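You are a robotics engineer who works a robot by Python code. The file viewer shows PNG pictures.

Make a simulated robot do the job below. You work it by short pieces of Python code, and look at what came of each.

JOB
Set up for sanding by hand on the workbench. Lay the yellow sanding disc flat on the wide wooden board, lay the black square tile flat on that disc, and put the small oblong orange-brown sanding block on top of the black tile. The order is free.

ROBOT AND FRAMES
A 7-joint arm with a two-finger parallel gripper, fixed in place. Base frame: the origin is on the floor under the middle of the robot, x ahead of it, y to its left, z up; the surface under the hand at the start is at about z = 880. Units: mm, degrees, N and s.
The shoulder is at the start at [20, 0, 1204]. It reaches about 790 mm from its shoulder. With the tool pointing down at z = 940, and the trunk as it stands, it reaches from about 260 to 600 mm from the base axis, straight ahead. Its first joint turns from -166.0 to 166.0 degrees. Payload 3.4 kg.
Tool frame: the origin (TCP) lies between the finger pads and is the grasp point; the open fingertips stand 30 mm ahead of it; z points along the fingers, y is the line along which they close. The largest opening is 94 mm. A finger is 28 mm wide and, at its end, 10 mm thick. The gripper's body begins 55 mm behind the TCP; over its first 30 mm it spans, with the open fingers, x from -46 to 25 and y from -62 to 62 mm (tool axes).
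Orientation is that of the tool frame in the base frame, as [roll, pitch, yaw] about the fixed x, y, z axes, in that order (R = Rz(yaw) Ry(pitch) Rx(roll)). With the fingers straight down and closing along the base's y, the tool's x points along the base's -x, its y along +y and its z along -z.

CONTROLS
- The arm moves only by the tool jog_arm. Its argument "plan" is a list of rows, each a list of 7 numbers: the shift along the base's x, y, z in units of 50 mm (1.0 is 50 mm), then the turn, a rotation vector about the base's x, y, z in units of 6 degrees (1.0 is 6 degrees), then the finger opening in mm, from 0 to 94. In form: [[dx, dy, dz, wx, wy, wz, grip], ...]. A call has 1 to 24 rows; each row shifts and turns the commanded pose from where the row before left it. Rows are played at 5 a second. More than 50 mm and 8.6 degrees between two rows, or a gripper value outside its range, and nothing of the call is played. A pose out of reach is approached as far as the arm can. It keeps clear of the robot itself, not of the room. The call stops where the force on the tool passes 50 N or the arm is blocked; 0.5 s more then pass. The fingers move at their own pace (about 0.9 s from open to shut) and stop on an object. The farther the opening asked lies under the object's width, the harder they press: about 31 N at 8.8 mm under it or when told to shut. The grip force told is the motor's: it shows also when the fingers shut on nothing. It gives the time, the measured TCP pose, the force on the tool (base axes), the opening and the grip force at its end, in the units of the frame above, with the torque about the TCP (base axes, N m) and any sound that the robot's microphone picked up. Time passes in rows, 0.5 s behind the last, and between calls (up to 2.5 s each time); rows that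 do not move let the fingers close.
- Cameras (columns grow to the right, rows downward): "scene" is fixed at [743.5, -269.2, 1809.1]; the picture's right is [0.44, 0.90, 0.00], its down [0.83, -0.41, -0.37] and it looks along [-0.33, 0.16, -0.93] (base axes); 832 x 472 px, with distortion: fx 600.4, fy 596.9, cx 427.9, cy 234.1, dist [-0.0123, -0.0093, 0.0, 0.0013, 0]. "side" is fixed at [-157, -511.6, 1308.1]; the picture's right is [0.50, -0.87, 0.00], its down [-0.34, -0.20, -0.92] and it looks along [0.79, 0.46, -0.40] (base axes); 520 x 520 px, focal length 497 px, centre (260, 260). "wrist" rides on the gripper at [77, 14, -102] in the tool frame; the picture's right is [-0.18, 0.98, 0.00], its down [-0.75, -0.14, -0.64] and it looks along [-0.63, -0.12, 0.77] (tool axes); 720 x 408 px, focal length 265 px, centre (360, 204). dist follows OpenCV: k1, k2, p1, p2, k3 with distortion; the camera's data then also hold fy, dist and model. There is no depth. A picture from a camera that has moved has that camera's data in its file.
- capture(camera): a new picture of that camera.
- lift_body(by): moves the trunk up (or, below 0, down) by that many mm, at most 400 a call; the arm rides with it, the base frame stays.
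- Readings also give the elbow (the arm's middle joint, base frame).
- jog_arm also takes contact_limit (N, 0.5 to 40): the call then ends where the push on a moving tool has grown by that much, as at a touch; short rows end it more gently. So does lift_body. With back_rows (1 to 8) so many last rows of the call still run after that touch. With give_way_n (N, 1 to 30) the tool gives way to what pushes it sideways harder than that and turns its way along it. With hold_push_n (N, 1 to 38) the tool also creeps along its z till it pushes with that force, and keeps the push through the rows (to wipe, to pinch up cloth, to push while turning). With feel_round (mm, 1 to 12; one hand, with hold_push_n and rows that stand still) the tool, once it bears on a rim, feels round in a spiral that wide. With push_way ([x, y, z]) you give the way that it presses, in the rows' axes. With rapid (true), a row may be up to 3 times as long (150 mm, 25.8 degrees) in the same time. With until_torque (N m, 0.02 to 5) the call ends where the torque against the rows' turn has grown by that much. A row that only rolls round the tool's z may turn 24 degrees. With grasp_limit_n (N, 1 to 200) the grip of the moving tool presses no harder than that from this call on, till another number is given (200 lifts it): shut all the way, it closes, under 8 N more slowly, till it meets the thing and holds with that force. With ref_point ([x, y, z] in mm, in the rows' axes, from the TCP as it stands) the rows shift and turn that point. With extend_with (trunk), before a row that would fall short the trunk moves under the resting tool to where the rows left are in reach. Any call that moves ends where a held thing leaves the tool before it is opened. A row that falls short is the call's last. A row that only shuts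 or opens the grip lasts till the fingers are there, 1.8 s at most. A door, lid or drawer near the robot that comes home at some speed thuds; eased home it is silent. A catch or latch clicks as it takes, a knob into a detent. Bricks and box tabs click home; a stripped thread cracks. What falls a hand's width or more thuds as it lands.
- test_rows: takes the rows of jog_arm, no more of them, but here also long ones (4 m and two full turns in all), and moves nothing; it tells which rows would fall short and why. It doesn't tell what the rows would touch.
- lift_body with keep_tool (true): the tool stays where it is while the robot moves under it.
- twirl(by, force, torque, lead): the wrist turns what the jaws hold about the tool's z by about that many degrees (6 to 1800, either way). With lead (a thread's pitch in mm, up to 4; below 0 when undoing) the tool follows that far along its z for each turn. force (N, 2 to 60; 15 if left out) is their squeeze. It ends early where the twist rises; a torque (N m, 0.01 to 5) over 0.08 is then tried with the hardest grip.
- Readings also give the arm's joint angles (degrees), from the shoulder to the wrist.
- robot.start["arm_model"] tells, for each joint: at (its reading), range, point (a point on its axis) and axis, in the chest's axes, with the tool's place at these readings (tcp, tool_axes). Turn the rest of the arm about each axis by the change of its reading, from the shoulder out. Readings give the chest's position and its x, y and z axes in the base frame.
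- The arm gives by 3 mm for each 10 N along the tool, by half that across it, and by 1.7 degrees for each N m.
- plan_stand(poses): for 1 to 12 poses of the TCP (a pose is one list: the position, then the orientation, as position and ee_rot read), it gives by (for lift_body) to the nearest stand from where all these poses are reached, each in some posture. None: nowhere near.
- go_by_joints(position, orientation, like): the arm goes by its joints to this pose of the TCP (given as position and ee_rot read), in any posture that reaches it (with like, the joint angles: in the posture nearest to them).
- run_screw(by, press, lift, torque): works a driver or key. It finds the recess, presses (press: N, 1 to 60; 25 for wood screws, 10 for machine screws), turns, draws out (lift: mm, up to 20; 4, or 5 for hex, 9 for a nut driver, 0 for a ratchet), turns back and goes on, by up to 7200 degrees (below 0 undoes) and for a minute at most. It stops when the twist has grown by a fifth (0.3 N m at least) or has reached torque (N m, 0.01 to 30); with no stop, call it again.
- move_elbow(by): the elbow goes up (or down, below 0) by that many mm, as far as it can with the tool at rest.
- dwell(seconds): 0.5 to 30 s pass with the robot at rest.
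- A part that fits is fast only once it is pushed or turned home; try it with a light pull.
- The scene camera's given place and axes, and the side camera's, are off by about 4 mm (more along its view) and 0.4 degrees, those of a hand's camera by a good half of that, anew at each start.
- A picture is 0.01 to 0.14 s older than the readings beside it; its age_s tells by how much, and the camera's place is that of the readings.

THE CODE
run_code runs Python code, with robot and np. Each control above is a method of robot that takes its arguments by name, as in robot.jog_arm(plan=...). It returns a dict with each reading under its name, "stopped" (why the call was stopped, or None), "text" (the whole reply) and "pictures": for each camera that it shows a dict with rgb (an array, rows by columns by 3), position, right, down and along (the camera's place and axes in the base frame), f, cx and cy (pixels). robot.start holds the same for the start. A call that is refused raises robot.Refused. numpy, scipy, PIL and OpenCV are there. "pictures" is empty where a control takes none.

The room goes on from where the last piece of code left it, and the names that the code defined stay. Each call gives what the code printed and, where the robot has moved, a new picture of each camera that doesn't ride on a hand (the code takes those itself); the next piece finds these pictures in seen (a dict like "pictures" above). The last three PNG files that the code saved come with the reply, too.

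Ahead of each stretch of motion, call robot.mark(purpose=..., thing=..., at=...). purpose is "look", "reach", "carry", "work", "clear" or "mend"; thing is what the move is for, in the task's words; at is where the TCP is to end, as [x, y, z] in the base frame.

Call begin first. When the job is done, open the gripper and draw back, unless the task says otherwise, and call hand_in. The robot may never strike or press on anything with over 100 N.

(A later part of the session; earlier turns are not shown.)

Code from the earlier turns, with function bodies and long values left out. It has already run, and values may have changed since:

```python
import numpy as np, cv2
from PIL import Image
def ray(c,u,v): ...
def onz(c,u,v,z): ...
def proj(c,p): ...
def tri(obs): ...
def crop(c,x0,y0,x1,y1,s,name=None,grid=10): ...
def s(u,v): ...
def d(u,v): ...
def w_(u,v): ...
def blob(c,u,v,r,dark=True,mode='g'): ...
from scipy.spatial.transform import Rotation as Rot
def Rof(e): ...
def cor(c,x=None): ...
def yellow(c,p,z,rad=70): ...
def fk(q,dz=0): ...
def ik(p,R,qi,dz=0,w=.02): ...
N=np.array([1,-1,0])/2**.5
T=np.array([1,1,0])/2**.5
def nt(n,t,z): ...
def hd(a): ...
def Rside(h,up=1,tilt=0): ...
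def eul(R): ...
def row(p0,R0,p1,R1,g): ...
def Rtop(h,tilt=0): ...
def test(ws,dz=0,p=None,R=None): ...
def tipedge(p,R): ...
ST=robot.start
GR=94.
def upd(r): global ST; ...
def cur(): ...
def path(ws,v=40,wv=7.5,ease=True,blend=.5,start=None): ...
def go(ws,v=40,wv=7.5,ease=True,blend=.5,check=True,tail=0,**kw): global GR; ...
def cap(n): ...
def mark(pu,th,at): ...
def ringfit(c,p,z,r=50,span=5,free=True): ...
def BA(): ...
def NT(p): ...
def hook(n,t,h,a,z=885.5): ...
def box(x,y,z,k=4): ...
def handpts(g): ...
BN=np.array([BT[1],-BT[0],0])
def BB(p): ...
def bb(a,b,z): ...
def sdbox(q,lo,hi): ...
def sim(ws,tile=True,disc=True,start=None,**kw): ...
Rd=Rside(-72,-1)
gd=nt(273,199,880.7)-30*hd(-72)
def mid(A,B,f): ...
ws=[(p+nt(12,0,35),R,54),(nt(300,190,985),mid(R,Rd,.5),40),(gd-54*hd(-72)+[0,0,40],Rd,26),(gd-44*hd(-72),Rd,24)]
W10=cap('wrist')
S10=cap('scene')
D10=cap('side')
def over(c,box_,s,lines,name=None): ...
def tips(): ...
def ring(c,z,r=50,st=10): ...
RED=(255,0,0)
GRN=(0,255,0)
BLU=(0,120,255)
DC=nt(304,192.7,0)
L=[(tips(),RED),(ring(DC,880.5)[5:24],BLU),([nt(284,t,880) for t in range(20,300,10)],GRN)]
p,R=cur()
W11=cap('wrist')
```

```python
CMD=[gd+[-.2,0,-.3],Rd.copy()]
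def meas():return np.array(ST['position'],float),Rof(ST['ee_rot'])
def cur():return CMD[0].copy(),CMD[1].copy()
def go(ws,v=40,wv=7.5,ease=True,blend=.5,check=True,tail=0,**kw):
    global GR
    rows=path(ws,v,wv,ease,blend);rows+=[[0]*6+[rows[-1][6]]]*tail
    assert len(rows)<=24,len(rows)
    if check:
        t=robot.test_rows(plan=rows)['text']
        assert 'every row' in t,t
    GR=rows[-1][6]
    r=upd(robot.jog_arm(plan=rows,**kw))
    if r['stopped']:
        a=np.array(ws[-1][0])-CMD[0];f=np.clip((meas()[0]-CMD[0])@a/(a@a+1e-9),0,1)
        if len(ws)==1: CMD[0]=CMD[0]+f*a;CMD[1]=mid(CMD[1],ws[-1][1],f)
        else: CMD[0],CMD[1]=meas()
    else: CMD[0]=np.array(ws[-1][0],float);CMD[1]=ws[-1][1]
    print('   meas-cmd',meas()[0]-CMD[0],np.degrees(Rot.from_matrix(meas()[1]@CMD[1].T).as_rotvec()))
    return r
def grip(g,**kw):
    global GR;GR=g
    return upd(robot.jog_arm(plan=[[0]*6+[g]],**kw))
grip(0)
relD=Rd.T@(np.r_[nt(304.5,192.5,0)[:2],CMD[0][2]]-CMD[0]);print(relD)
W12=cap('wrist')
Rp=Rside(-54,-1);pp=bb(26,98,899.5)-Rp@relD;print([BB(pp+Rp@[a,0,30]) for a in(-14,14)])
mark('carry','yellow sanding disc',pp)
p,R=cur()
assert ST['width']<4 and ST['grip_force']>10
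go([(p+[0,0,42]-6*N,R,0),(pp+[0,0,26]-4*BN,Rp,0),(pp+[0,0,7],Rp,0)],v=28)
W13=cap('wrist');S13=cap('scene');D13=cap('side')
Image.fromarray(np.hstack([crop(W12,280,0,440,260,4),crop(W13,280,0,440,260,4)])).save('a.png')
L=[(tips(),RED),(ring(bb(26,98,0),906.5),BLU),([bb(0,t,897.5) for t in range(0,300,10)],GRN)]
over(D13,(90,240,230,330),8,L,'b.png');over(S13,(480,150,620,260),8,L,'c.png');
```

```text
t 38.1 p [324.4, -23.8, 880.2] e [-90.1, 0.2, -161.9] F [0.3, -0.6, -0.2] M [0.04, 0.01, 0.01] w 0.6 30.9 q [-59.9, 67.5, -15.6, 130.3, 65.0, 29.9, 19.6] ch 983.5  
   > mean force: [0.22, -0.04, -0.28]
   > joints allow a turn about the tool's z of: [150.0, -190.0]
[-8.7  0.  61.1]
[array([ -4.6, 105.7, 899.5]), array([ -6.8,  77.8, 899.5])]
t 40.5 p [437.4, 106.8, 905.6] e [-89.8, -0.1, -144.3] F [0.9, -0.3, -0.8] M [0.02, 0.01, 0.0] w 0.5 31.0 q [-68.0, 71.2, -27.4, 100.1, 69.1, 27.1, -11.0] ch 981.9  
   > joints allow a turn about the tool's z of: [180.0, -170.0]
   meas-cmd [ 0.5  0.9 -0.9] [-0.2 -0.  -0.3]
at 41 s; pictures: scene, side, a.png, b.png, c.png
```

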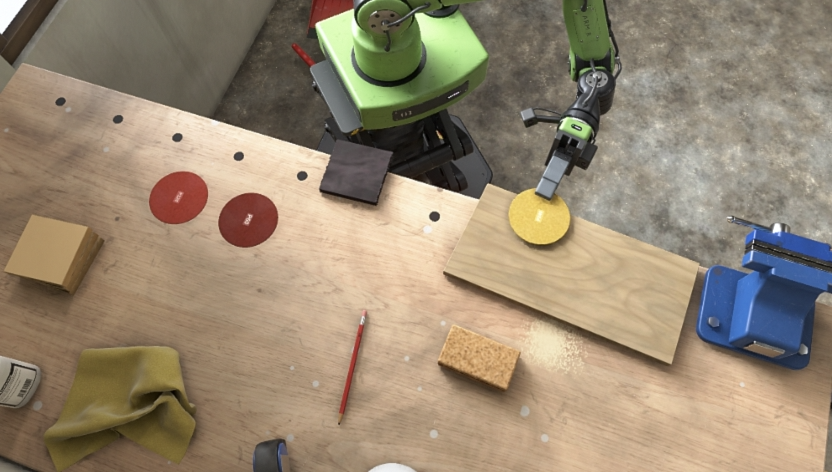

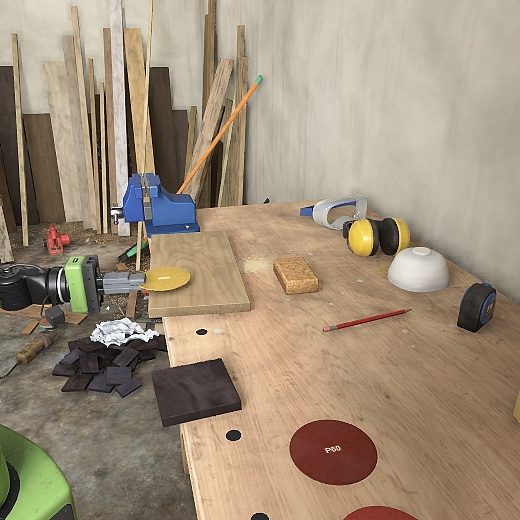

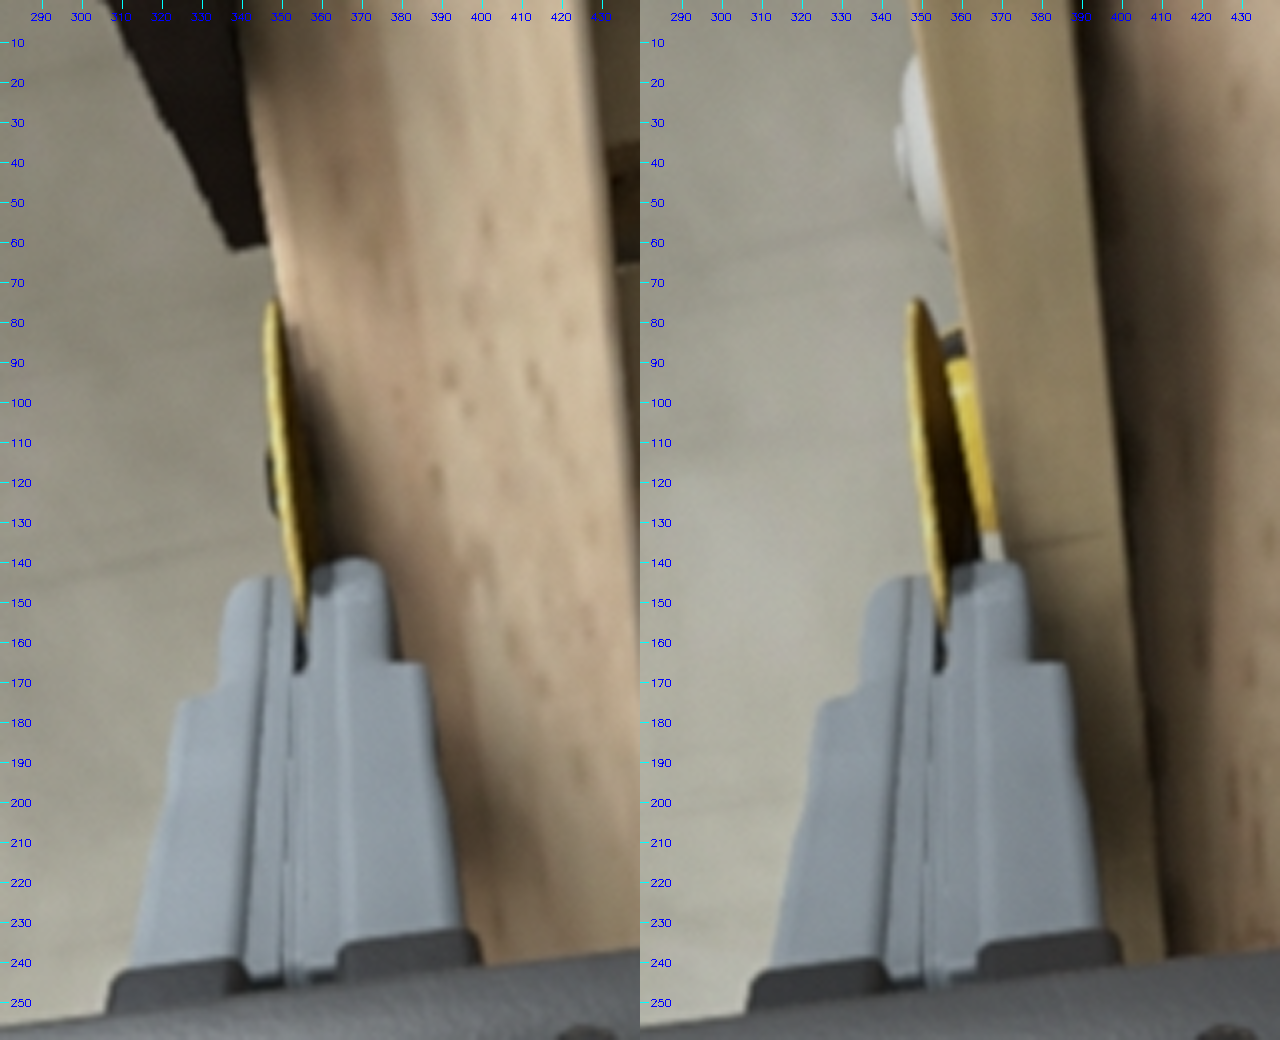

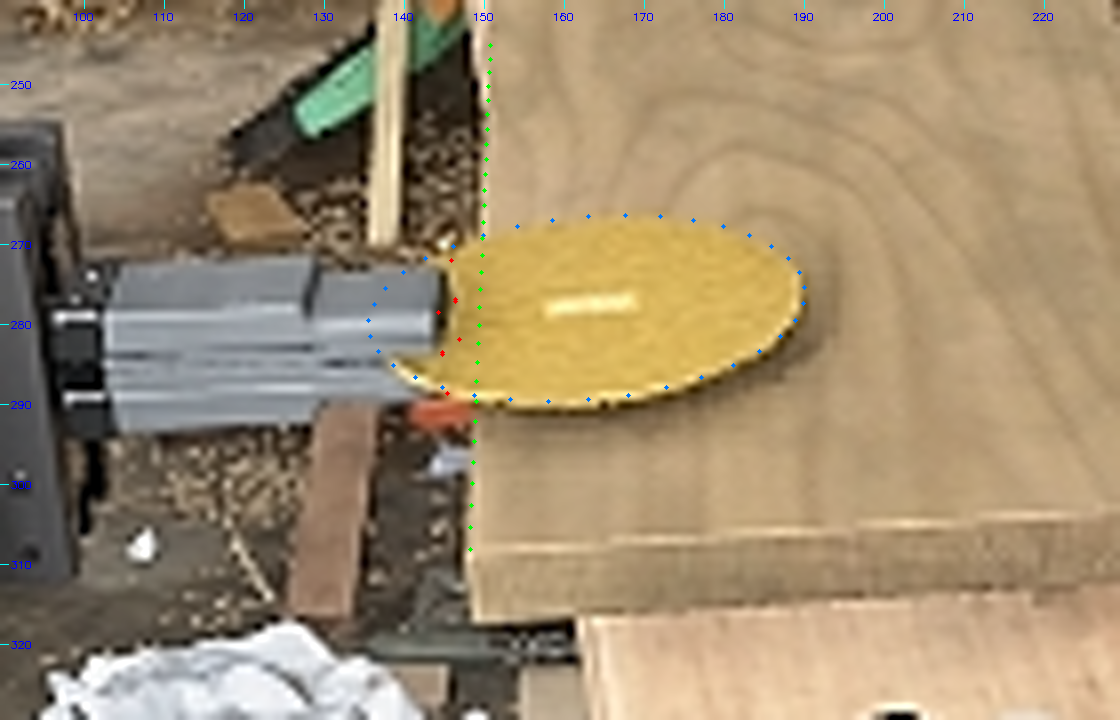

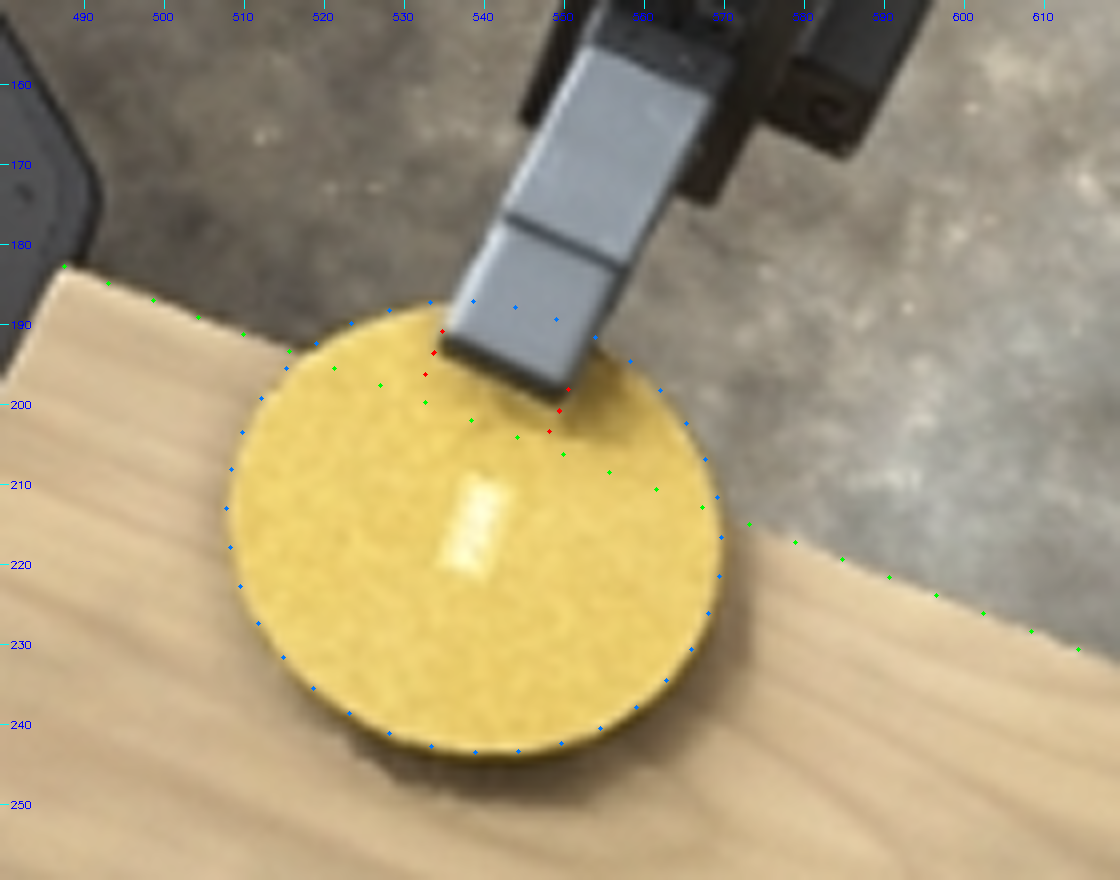

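```python
go([(pp+[0,0,-.2],Rp,0)],v=3,ease=False,contact_limit=3)
W14=cap('wrist')
p,R=cur();back=p-34*R[:,2]
mark('clear','yellow sanding disc',back)
grip(22)
hT=-86.4;RT=Rside(hT,-1);TC2=nt(307.8,68,887.3);gt=TC2-81.5*hd(hT)
go([(back,R,26)],v=14)
mark('reach','black square tile',gt)
ws=[(nt(203,215,892),Rside(-80,-1),34),(gt-38*hd(hT),RT,36)]
sim(ws,disc=False,v=32)
go(ws,v=32)
W15=cap('wrist');S15=cap('scene');D15=cap('side')
for c in(S15,D15):
    f=ringfit(c,bb(26,98,0),899);print(f, f and BB(np.r_[f[0][:2],0]))
def sq(c,h,z,st=10):return [np.r_[c[:2],z]+50*hd(h+90*k)+a*hd(h+90*k+90) for k in range(4) for a in range(-50,50,st)]
L=[(tips(),RED),(sq(TC2,hT+45,893),BLU),([nt(284,t,880) for t in range(20,300,10)],GRN)]
Image.fromarray(np.hstack([crop(W14,280,0,440,260,4),over(W15,(280,0,440,260),4,L)])).save('a.png')
over(D15,(100,320,250,440),8,L,'b.png');over(S15,(305,110,445,220),8,L,'c.png');
```

```text
t 41.6 p [438.3, 106.0, 898.3] e [-89.8, -0.1, -144.3] F [0.4, 0.5, -0.8] M [0.0, 0.01, 0.02] w 0.5 30.7 q [-67.8, 72.1, -27.0, 99.7, 68.9, 27.2, -10.3] ch 981.9  
   > joints allow a turn about the tool's z of: [180.0, -170.0]
   meas-cmd [ 1.4  0.1 -1. ] [-0.2 -0.  -0.3]
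t 42.1 p [437.0, 105.9, 898.7] e [-89.8, -0.2, -144.3] F [0.2, -0.2, -0.3] M [0.0, 0.0, -0.04] w 22.2 0.1 q [-67.8, 72.1, -26.9, 100.0, 68.9, 27.2, -10.1] ch 981.9  
   > mean force: [-0.13, -0.34, -0.09]
   > joints allow a turn about the tool's z of: [180.0, -170.0]
t 44.0 p [417.5, 135.3, 899.1] e [-89.9, 0.2, -144.2] F [0.3, 0.2, -0.2] M [0.0, 0.0, 0.0] w 25.6 0.1 q [-72.8, 72.9, -28.1, 98.2, 69.2, 32.5, -11.5] ch 982.3  
   > joints allow a turn about the tool's z of: [180.0, -170.0]
   meas-cmd [ 0.5  1.9 -0.2] [ 0.  -0.2 -0.2]
[200.7 377.6 898.8] bench 51 board 37 tile 231  [-72.7  72.7 -27.5  99.5  69.4  33.6 -10.7] 0
[201.  354.3 897.8] bench 50 board 34 tile 211  [-72.4  71.7 -26.3 103.1  69.7  35.6  -8. ] 0
[201.4 325.3 896.6] bench 50 board 31 tile 180  [-71.7  70.5 -24.6 107.6  69.5  38.   -4.3] 0
[201.8 296.3 895.4] bench 49 board 28 tile 150  [-70.8  69.3 -23.  112.1  68.8  40.2  -0.3] 0
[202.2 267.2 894.2] bench 49 board 34 tile 121  [-69.4  68.1 -21.3 116.5  67.6  42.3   4. ] 0
[202.7 238.2 893. ] bench 48 board 59 tile 92  [-67.8  67.  -19.7 120.9  65.7  44.    8.7] 0
[204.7 209.4 891.6] bench 47 board 76 tile 65  [-65.7  66.  -18.2 125.5  63.2  44.7  14. ] 0
[210.6 181.  889.6] bench 41 board 75 tile 39  [-63.2  65.3 -17.  130.4  60.2  43.4  19.8] 0
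[215.6 158.3 888.1] bench 36 board 83 tile 22  [-61.   65.2 -16.4 134.2  57.7  41.8  24.2] 0
[218.2 147.  887.3] bench 34 board 88 tile 15  [-59.8  65.2 -16.2 135.9  56.5  40.9  26.4] 0
every row is in reach
t 46.7 p [257.7, -51.8, 887.5] e [-90.1, 0.4, -176.6] F [0.0, 0.5, -1.7] M [0.01, 0.0, -0.01] w 36.2 0.2 q [-58.8, 65.0, -15.1, 136.5, 57.1, 40.6, 27.4] ch 982.3  
   > joints allow a turn about the tool's z of: [140.0, -200.0]
   meas-cmd [-0.5 -1.5  0.2] [ 0.1 -0.4 -0.2]
(array([480.7,  60.6,  49.6]), 17, 0.04, array([297.1, 382.7])) [27.3 97.9  0. ]
(array([478.4,  60. ,  50. ]), 39, 0.37, array([295.8, 380.7])) [26.2 95.8  0. ]
at 47 s; pictures: scene, side, a.png, b.png, c.png
```

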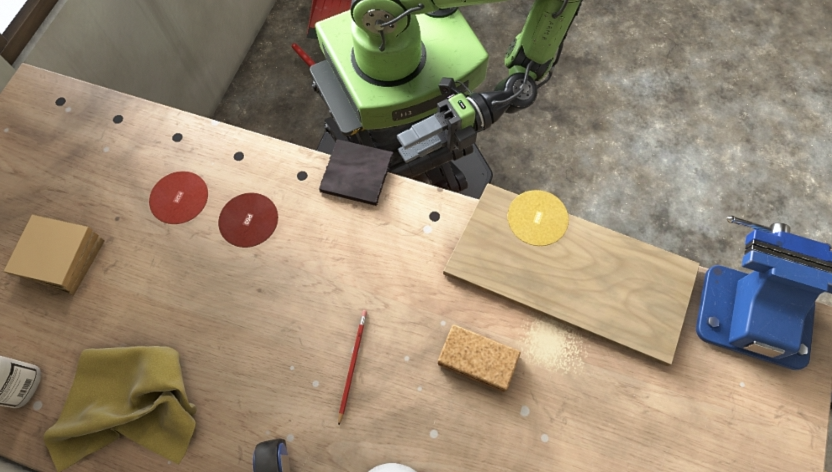

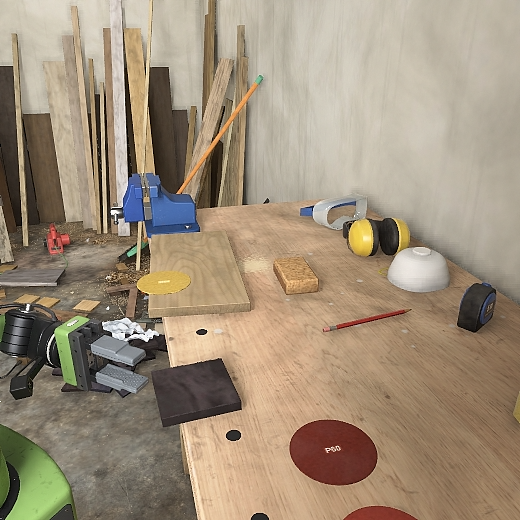

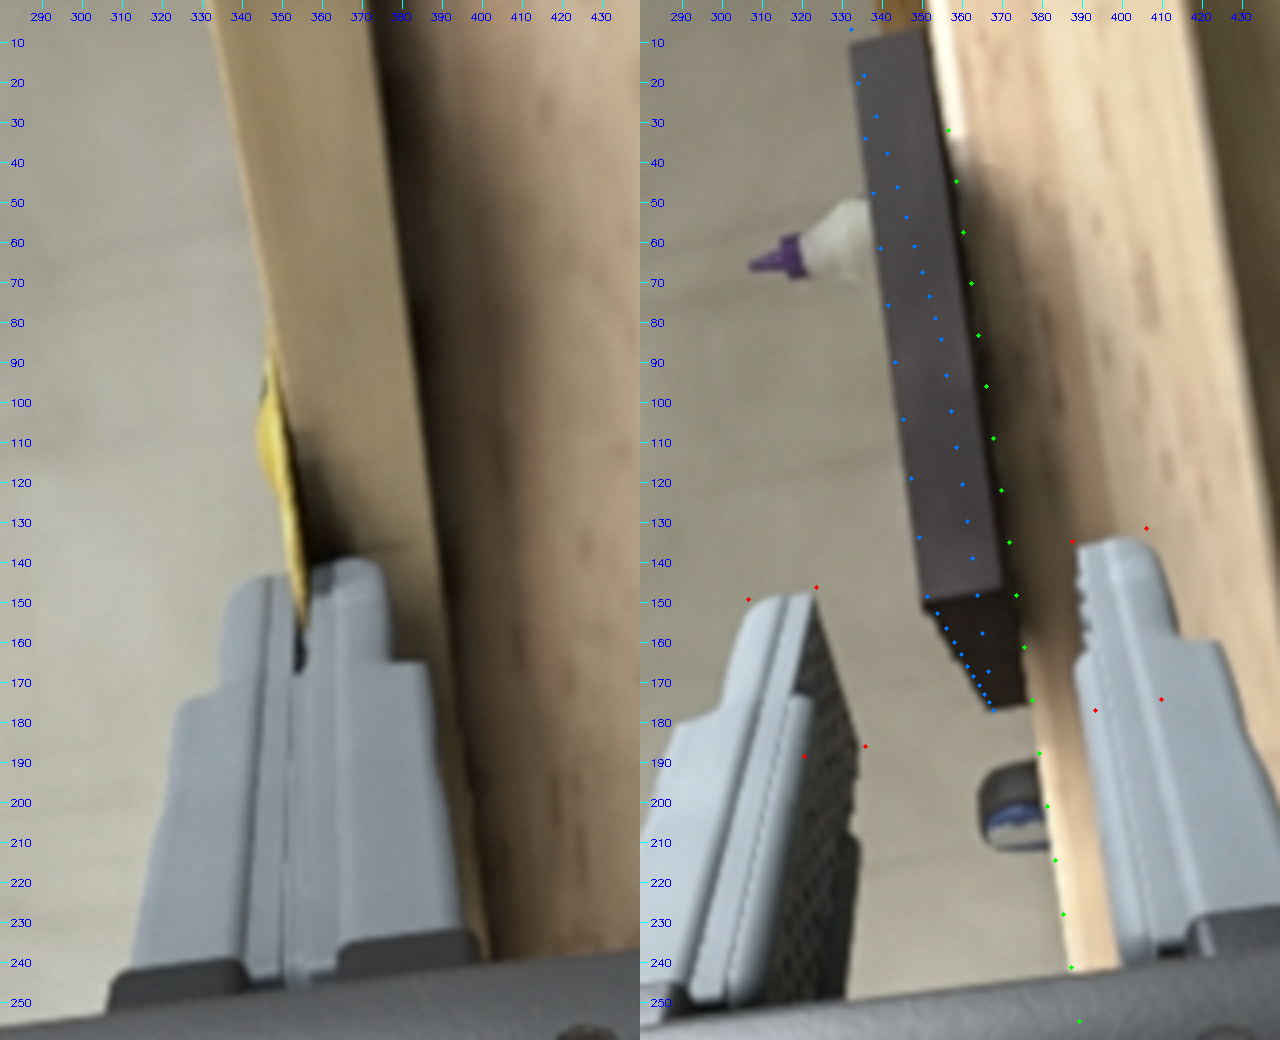

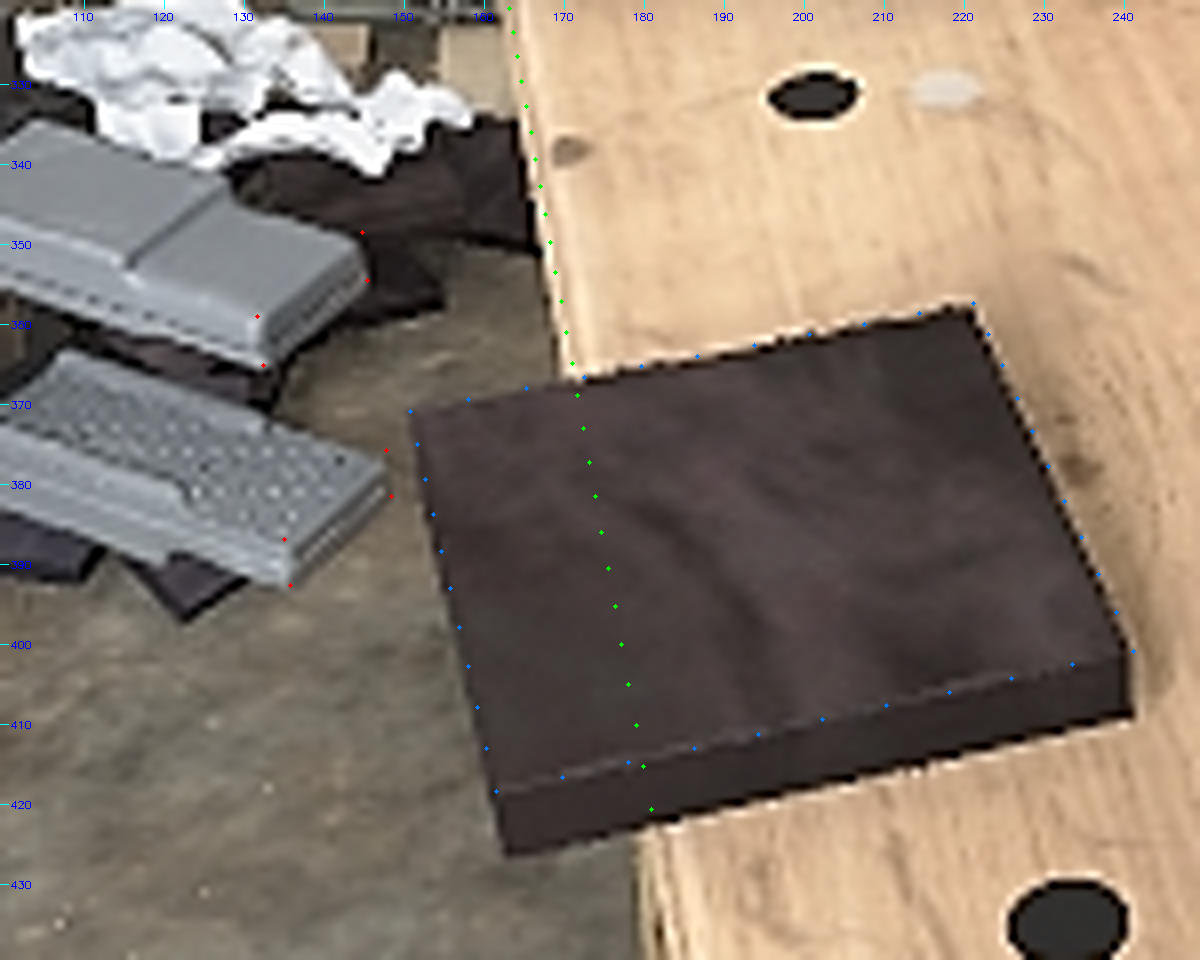

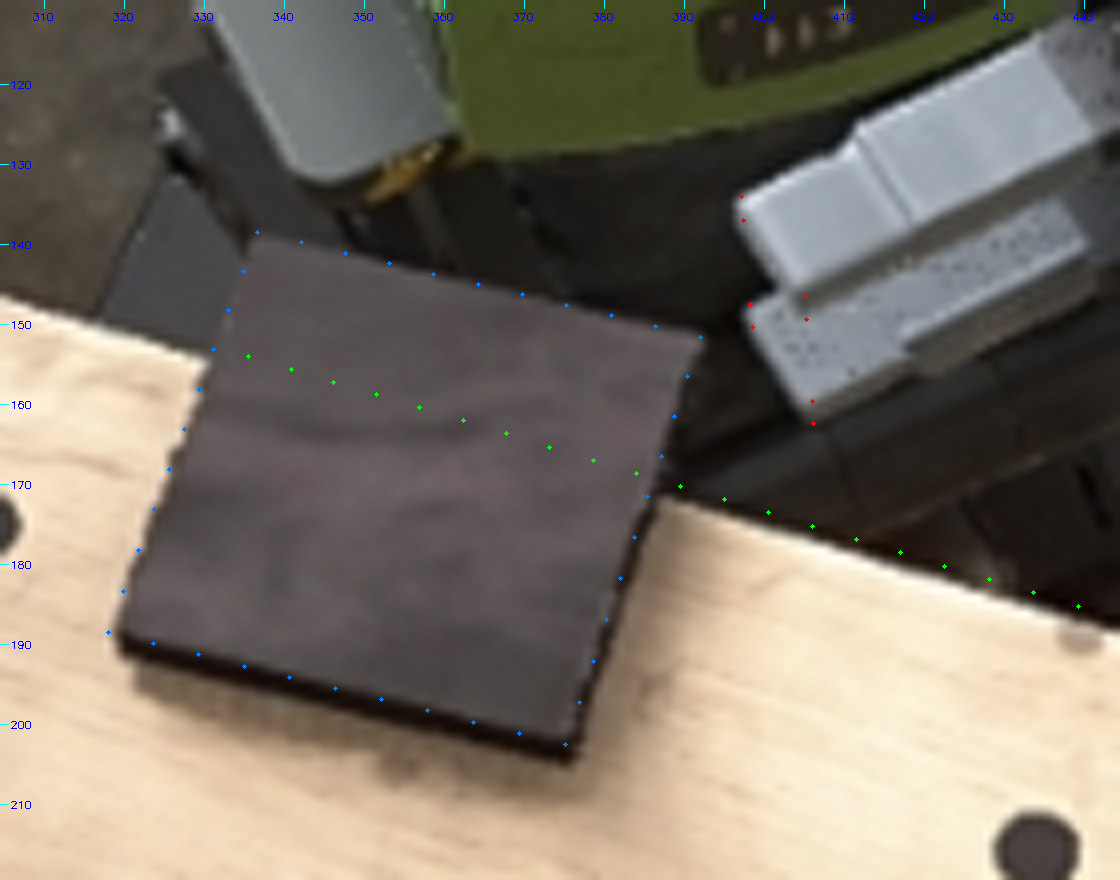

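```python
go([(gt+[0,0,.3],RT,30)],v=14)
grip(0)
W16=cap('wrist');S16=cap('scene')
DC2=bb(26.6,97.5,0);hP=-88;RP=Rside(hP,-1);pt=DC2-82*hd(hP)+[0,0,907]
print([BB(pt+RP@[a,0,30]) for a in(-14,14)])
mark('carry','black square tile',pt)
p,R=cur()
go([(p+[0,0,30],R,0)],v=10)
W17=cap('wrist');S17=cap('scene');D17=cap('side')
Image.fromarray(np.hstack([crop(W16,280,0,440,260,4),crop(W17,280,0,440,260,4)])).save('a.png')
L=[(tips(),RED),(sq(TC2,hT+45,923.5),BLU)]
over(D17,(100,300,250,420),8,L,'b.png');over(S17,(305,110,445,220),8,L,'c.png');
```

```text
t 48.0 p [261.7, -88.6, 887.4] e [-90.0, 0.2, -176.7] F [-1.0, 0.5, 0.8] M [-0.01, -0.01, -0.02] w 29.9 0.2 q [-53.7, 66.3, -16.9, 140.4, 55.9, 32.4, 30.2] ch 982.4  
   > joints allow a turn about the tool's z of: [140.0, -200.0]
   meas-cmd [ 1.1 -0.4 -0.2] [ 0.  -0.2 -0.3]
t 48.8 p [261.2, -88.6, 888.1] e [-89.7, 0.2, -176.7] F [0.4, -1.0, -0.3] M [-0.01, 0.02, -0.02] w 13.2 31.3 q [-53.8, 66.4, -16.8, 140.4, 56.0, 32.5, 30.1] ch 982.4  
   > mean force: [-0.12, -0.21, -0.44]
   > joints allow a turn about the tool's z of: [140.0, -200.0]
[array([ -5.4, 140.8, 907. ]), array([-22.8, 118.9, 907. ])]
t 50.1 p [260.9, -88.8, 916.7] e [-90.0, 0.2, -176.6] F [-0.4, 0.3, -0.2] M [0.1, 0.0, 0.0] w 13.2 31.4 q [-54.8, 60.6, -18.7, 143.0, 57.9, 32.8, 26.0] ch 982.4  
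   > joints allow a turn about the tool's z of: [150.0, -200.0]
   meas-cmd [ 0.3 -0.6 -0.9] [ 0.  -0.2 -0.2]
at 50 s; pictures: scene, side, a.png, b.png, c.png
```

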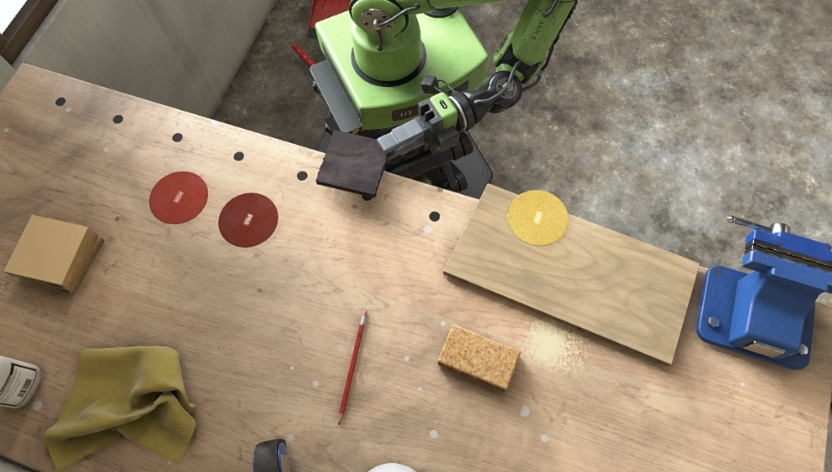

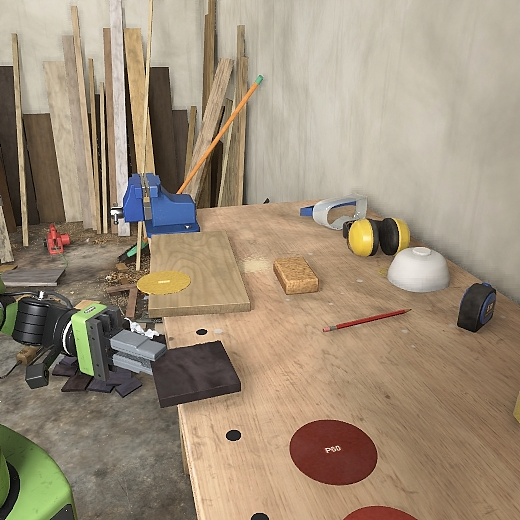

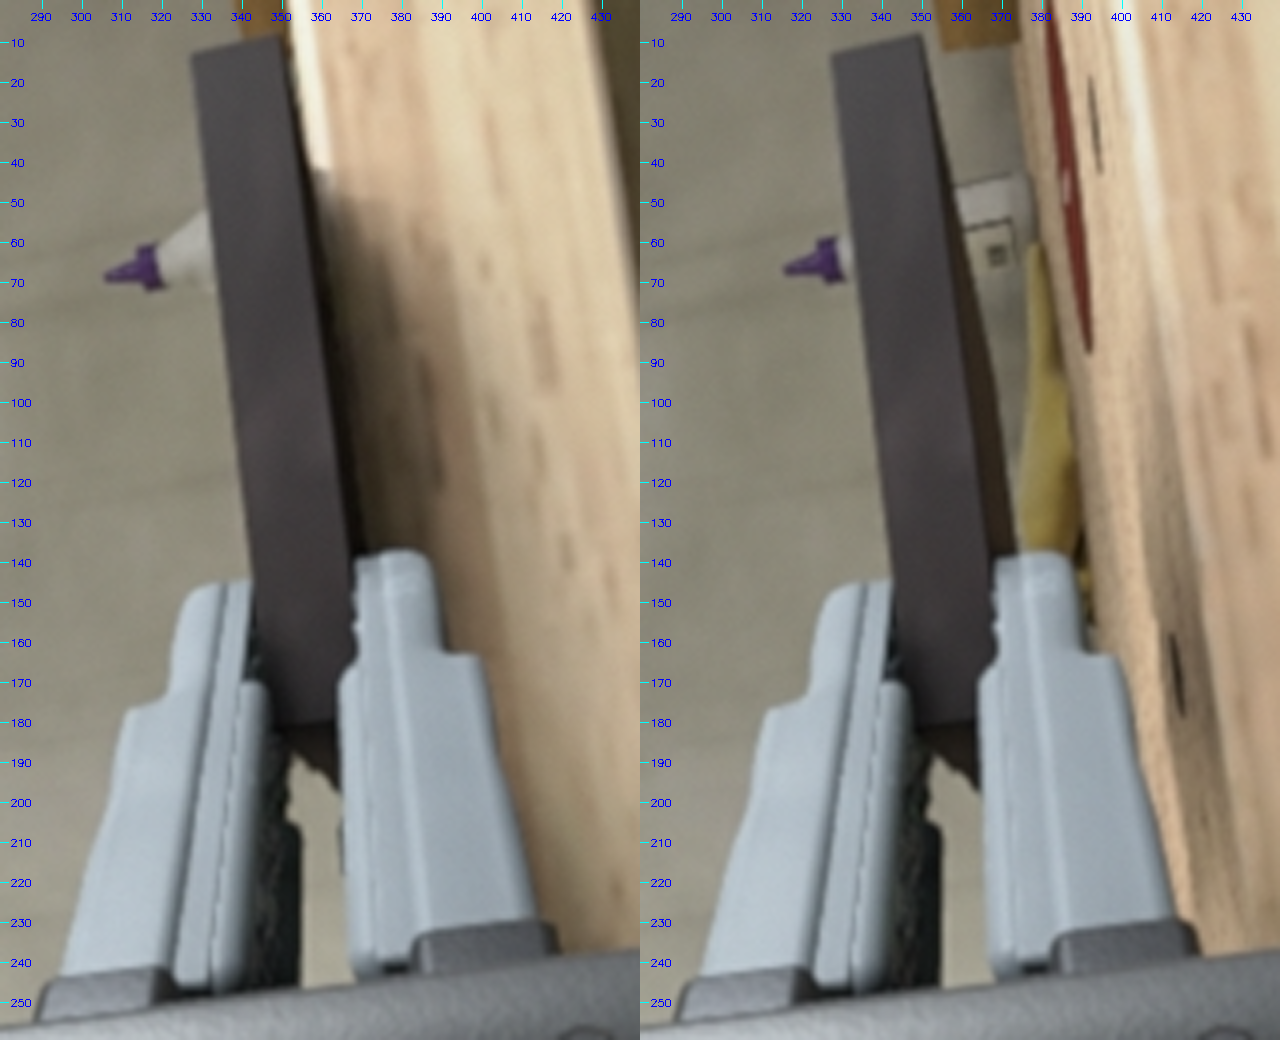

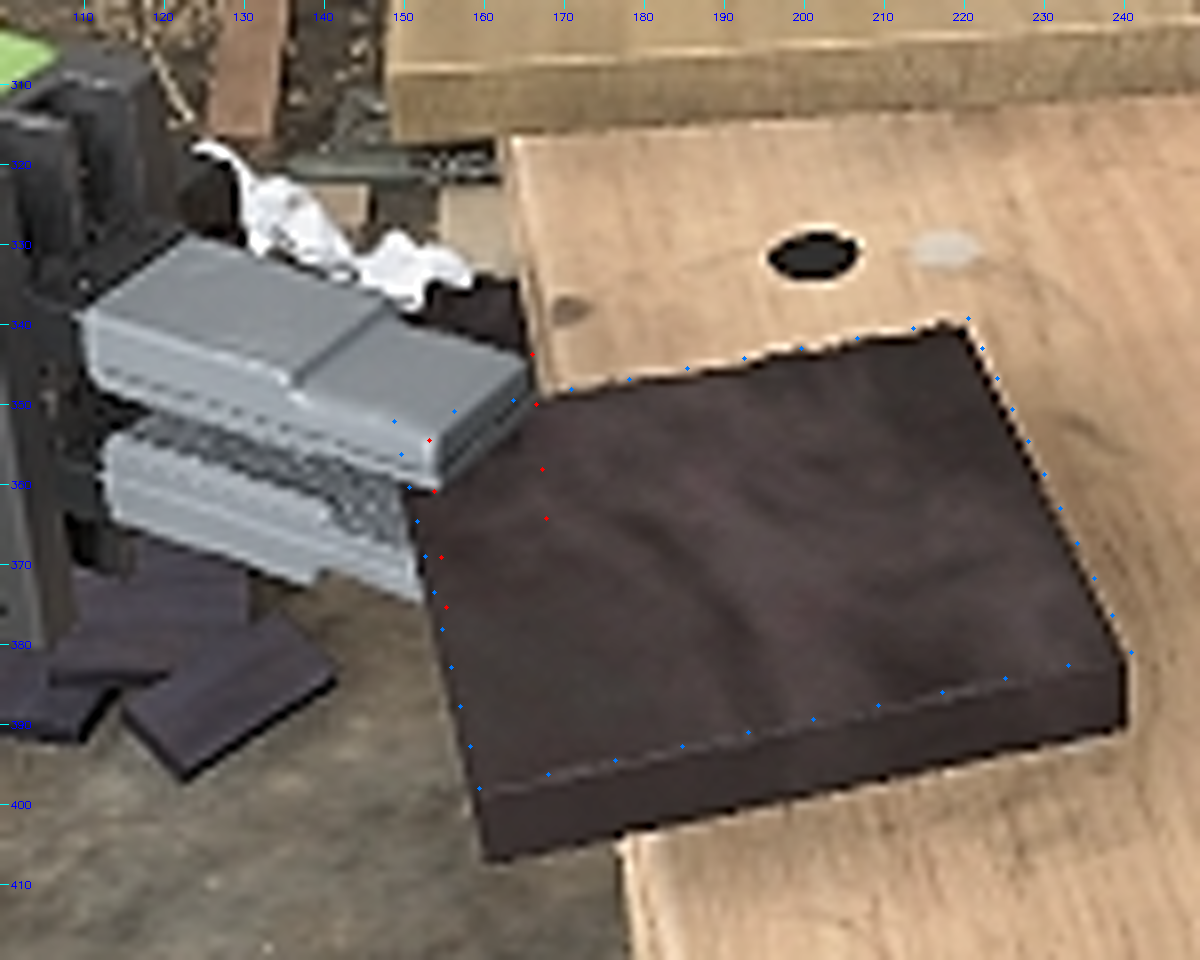

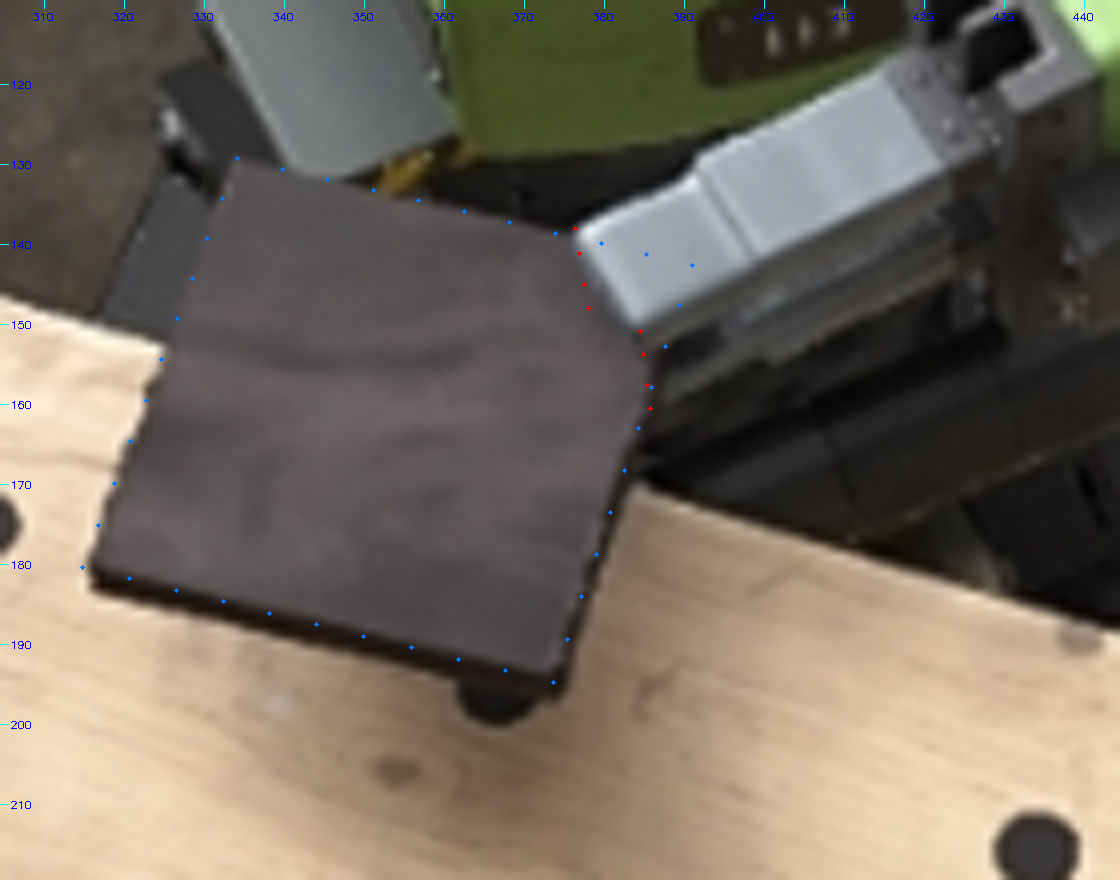

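```python
p,R=cur()
ws=[(p+60*T+[0,0,16],R,0),(pt-20*T+[0,0,27],RP,0),(pt+[0,0,14],RP,0)]
sim(ws,tile=False,disc=False,v=28)
go(ws,v=28)
W18=cap('wrist');S18=cap('scene');D18=cap('side')
p,R=cur()
L=[(tips(),RED),(sq(p+81.5*R[:,2],hP+45,p[2]+6.5),BLU),(ring(DC2,899.5),GRN)]
over(W18,(280,0,440,260),5,L,'a.png')
over(D18,(90,240,230,330),8,L,'b.png');over(S18,(480,150,620,260),8,L,'c.png');
```

```text
[246.7 132.  920.3] bench 31 board 81   [-55.7  60.3 -19.1 140.5  59.3  34.5  22.6] 0
[246.7 152.1 925.6] bench 36 board 66   [-56.8  59.7 -20.4 135.8  61.7  37.1  16.7] 0
[246.6 177.3 931.8] bench 42 board 49   [-58.1  59.9 -22.3 129.6  64.7  40.1   9.3] 0
[245.7 203.  933.6] bench 44 board 34   [-59.3  61.5 -24.3 122.5  67.2  43.    2.2] 0
[244.6 229.  933.7] bench 44 board 33   [-60.4  64.1 -26.8 114.8  69.5  46.1  -4.9] 0
[243.5 255.  933.7] bench 45 board 30   [-61.5  67.4 -30.1 106.6  71.6  49.4 -12.5] 0
[242.3 281.  933.8] bench 45 board 20   [-62.6  71.7 -34.6  97.6  73.2  53.5 -20.5] 0
[241.2 307.  933.8] bench 45 board 21   [-63.5  77.1 -41.1  87.8  74.   58.9 -29.1] 0
[240.1 333.  933.9] bench 46 board 22   [-64.2  84.1 -51.1  77.5  72.4  67.3 -37.4] 0
[238.9 359.  933.9] bench 46 board 24   [-64.   92.  -65.   67.9  65.2  79.  -41.7] 0
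[237.8 384.9 933.9] bench 46 board 26   [-61.7  97.6 -77.9  58.5  54.5  90.4 -40.2] 0
[236.7 410.7 933.3] bench 46 board 25   [-57.4 100.3 -87.8  47.   43.2 100.5 -35. ] 0
[236.3 429.6 926.7] bench 40 board 19   [-52.5 100.9 -92.7  35.   33.9 108.3 -27.6] 0
[236.3 438.3 921. ] bench 35 board 14   [-49.1 100.6 -93.9  26.8  27.8 112.8 -21.5] 0
every row is in reach
t 54.5 p [477.1, 143.2, 919.8] e [-89.7, 0.2, -178.2] F [-0.5, 0.3, -2.5] M [0.09, 0.03, -0.01] w 13.2 30.7 q [-54.0, 96.5, -85.9, 36.7, 9.2, 105.3, -1.3] ch 982.5  
   > joints allow a turn about the tool's z of: [200.0, -210.0]
   meas-cmd [ 0.1  0.4 -1.2] [-0.3 -0.2 -0.2]
at 55 s; pictures: scene, side, a.png, b.png, c.png
```

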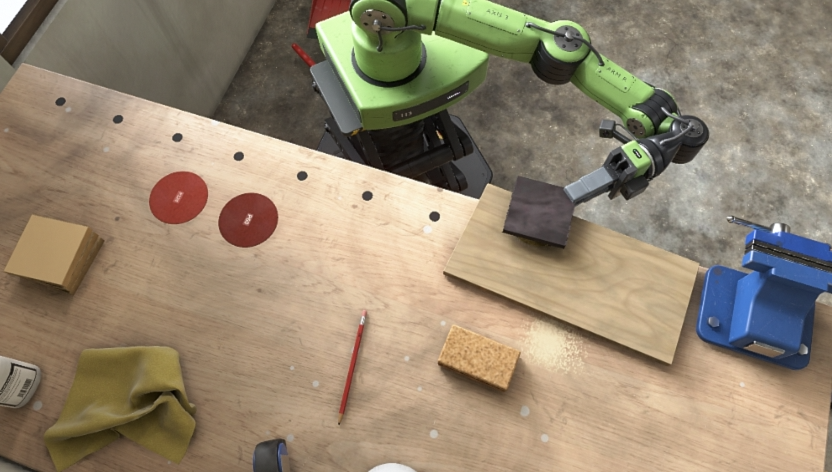

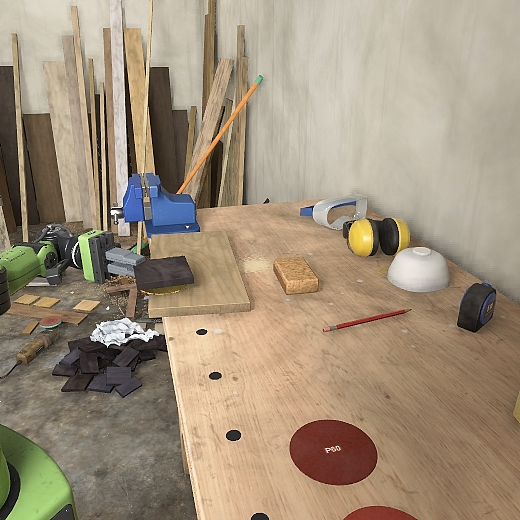

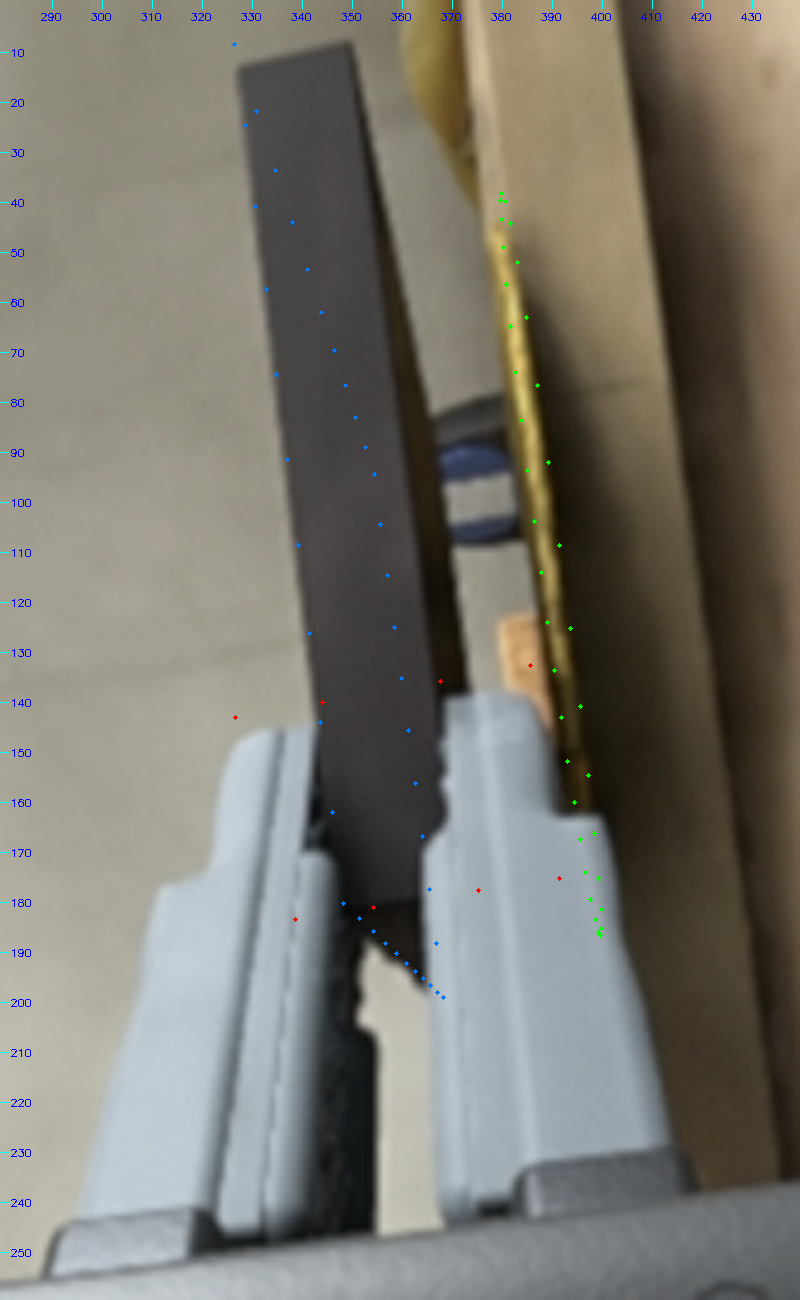

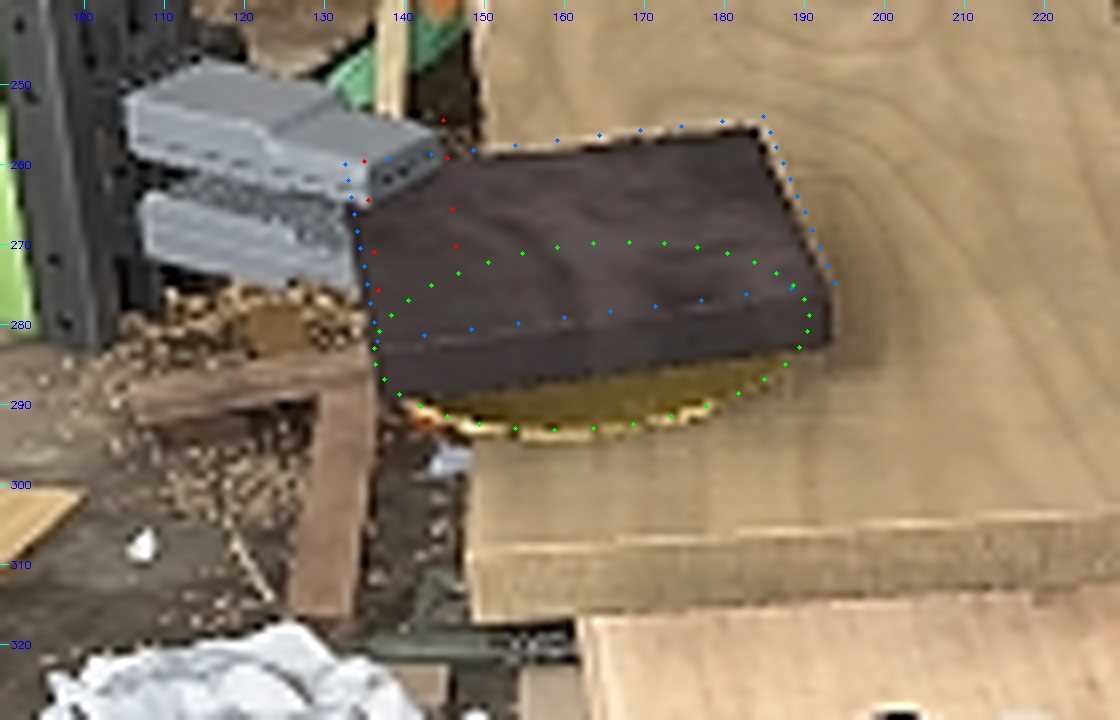

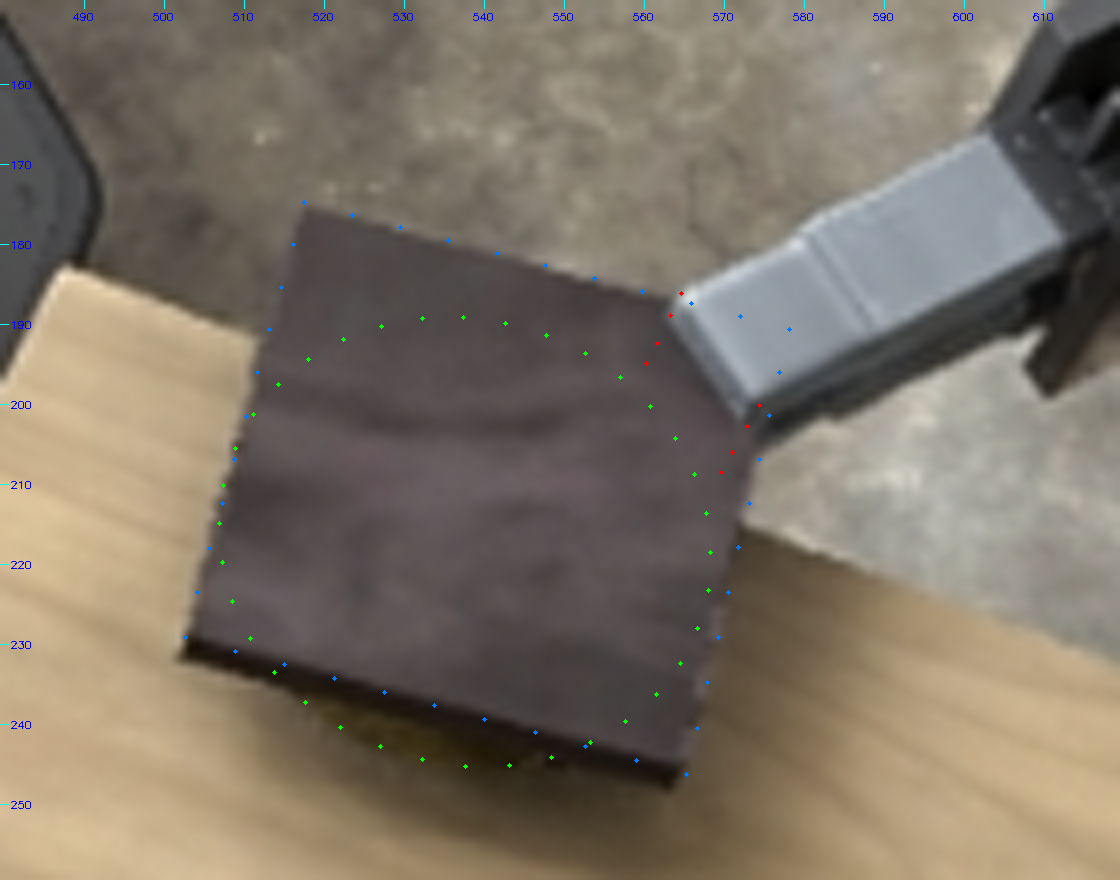

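```python
pt=pt-1.0*hd(hP)
go([(pt+[0,0,4.5],RP,0)],v=3.5,ease=False,contact_limit=3)
W19=cap('wrist');D19=cap('side')
crop(W19,300,0,440,200,6,'a.png');crop(D19,90,240,230,330,8,'b.png');
```

```text
t 55.6 p [477.2, 143.2, 909.9] e [-89.7, 0.2, -178.2] F [-0.8, 0.1, -1.3] M [0.08, 0.02, 0.01] w 13.2 30.7 q [-53.4, 97.4, -85.2, 35.1, 9.4, 106.2, -0.4] ch 982.5  
   > joints allow a turn about the tool's z of: [190.0, -210.0]
   meas-cmd [ 0.2 -0.6 -1.6] [-0.3 -0.2 -0.2]
at 56 s; pictures: scene, side, a.png, b.png
```

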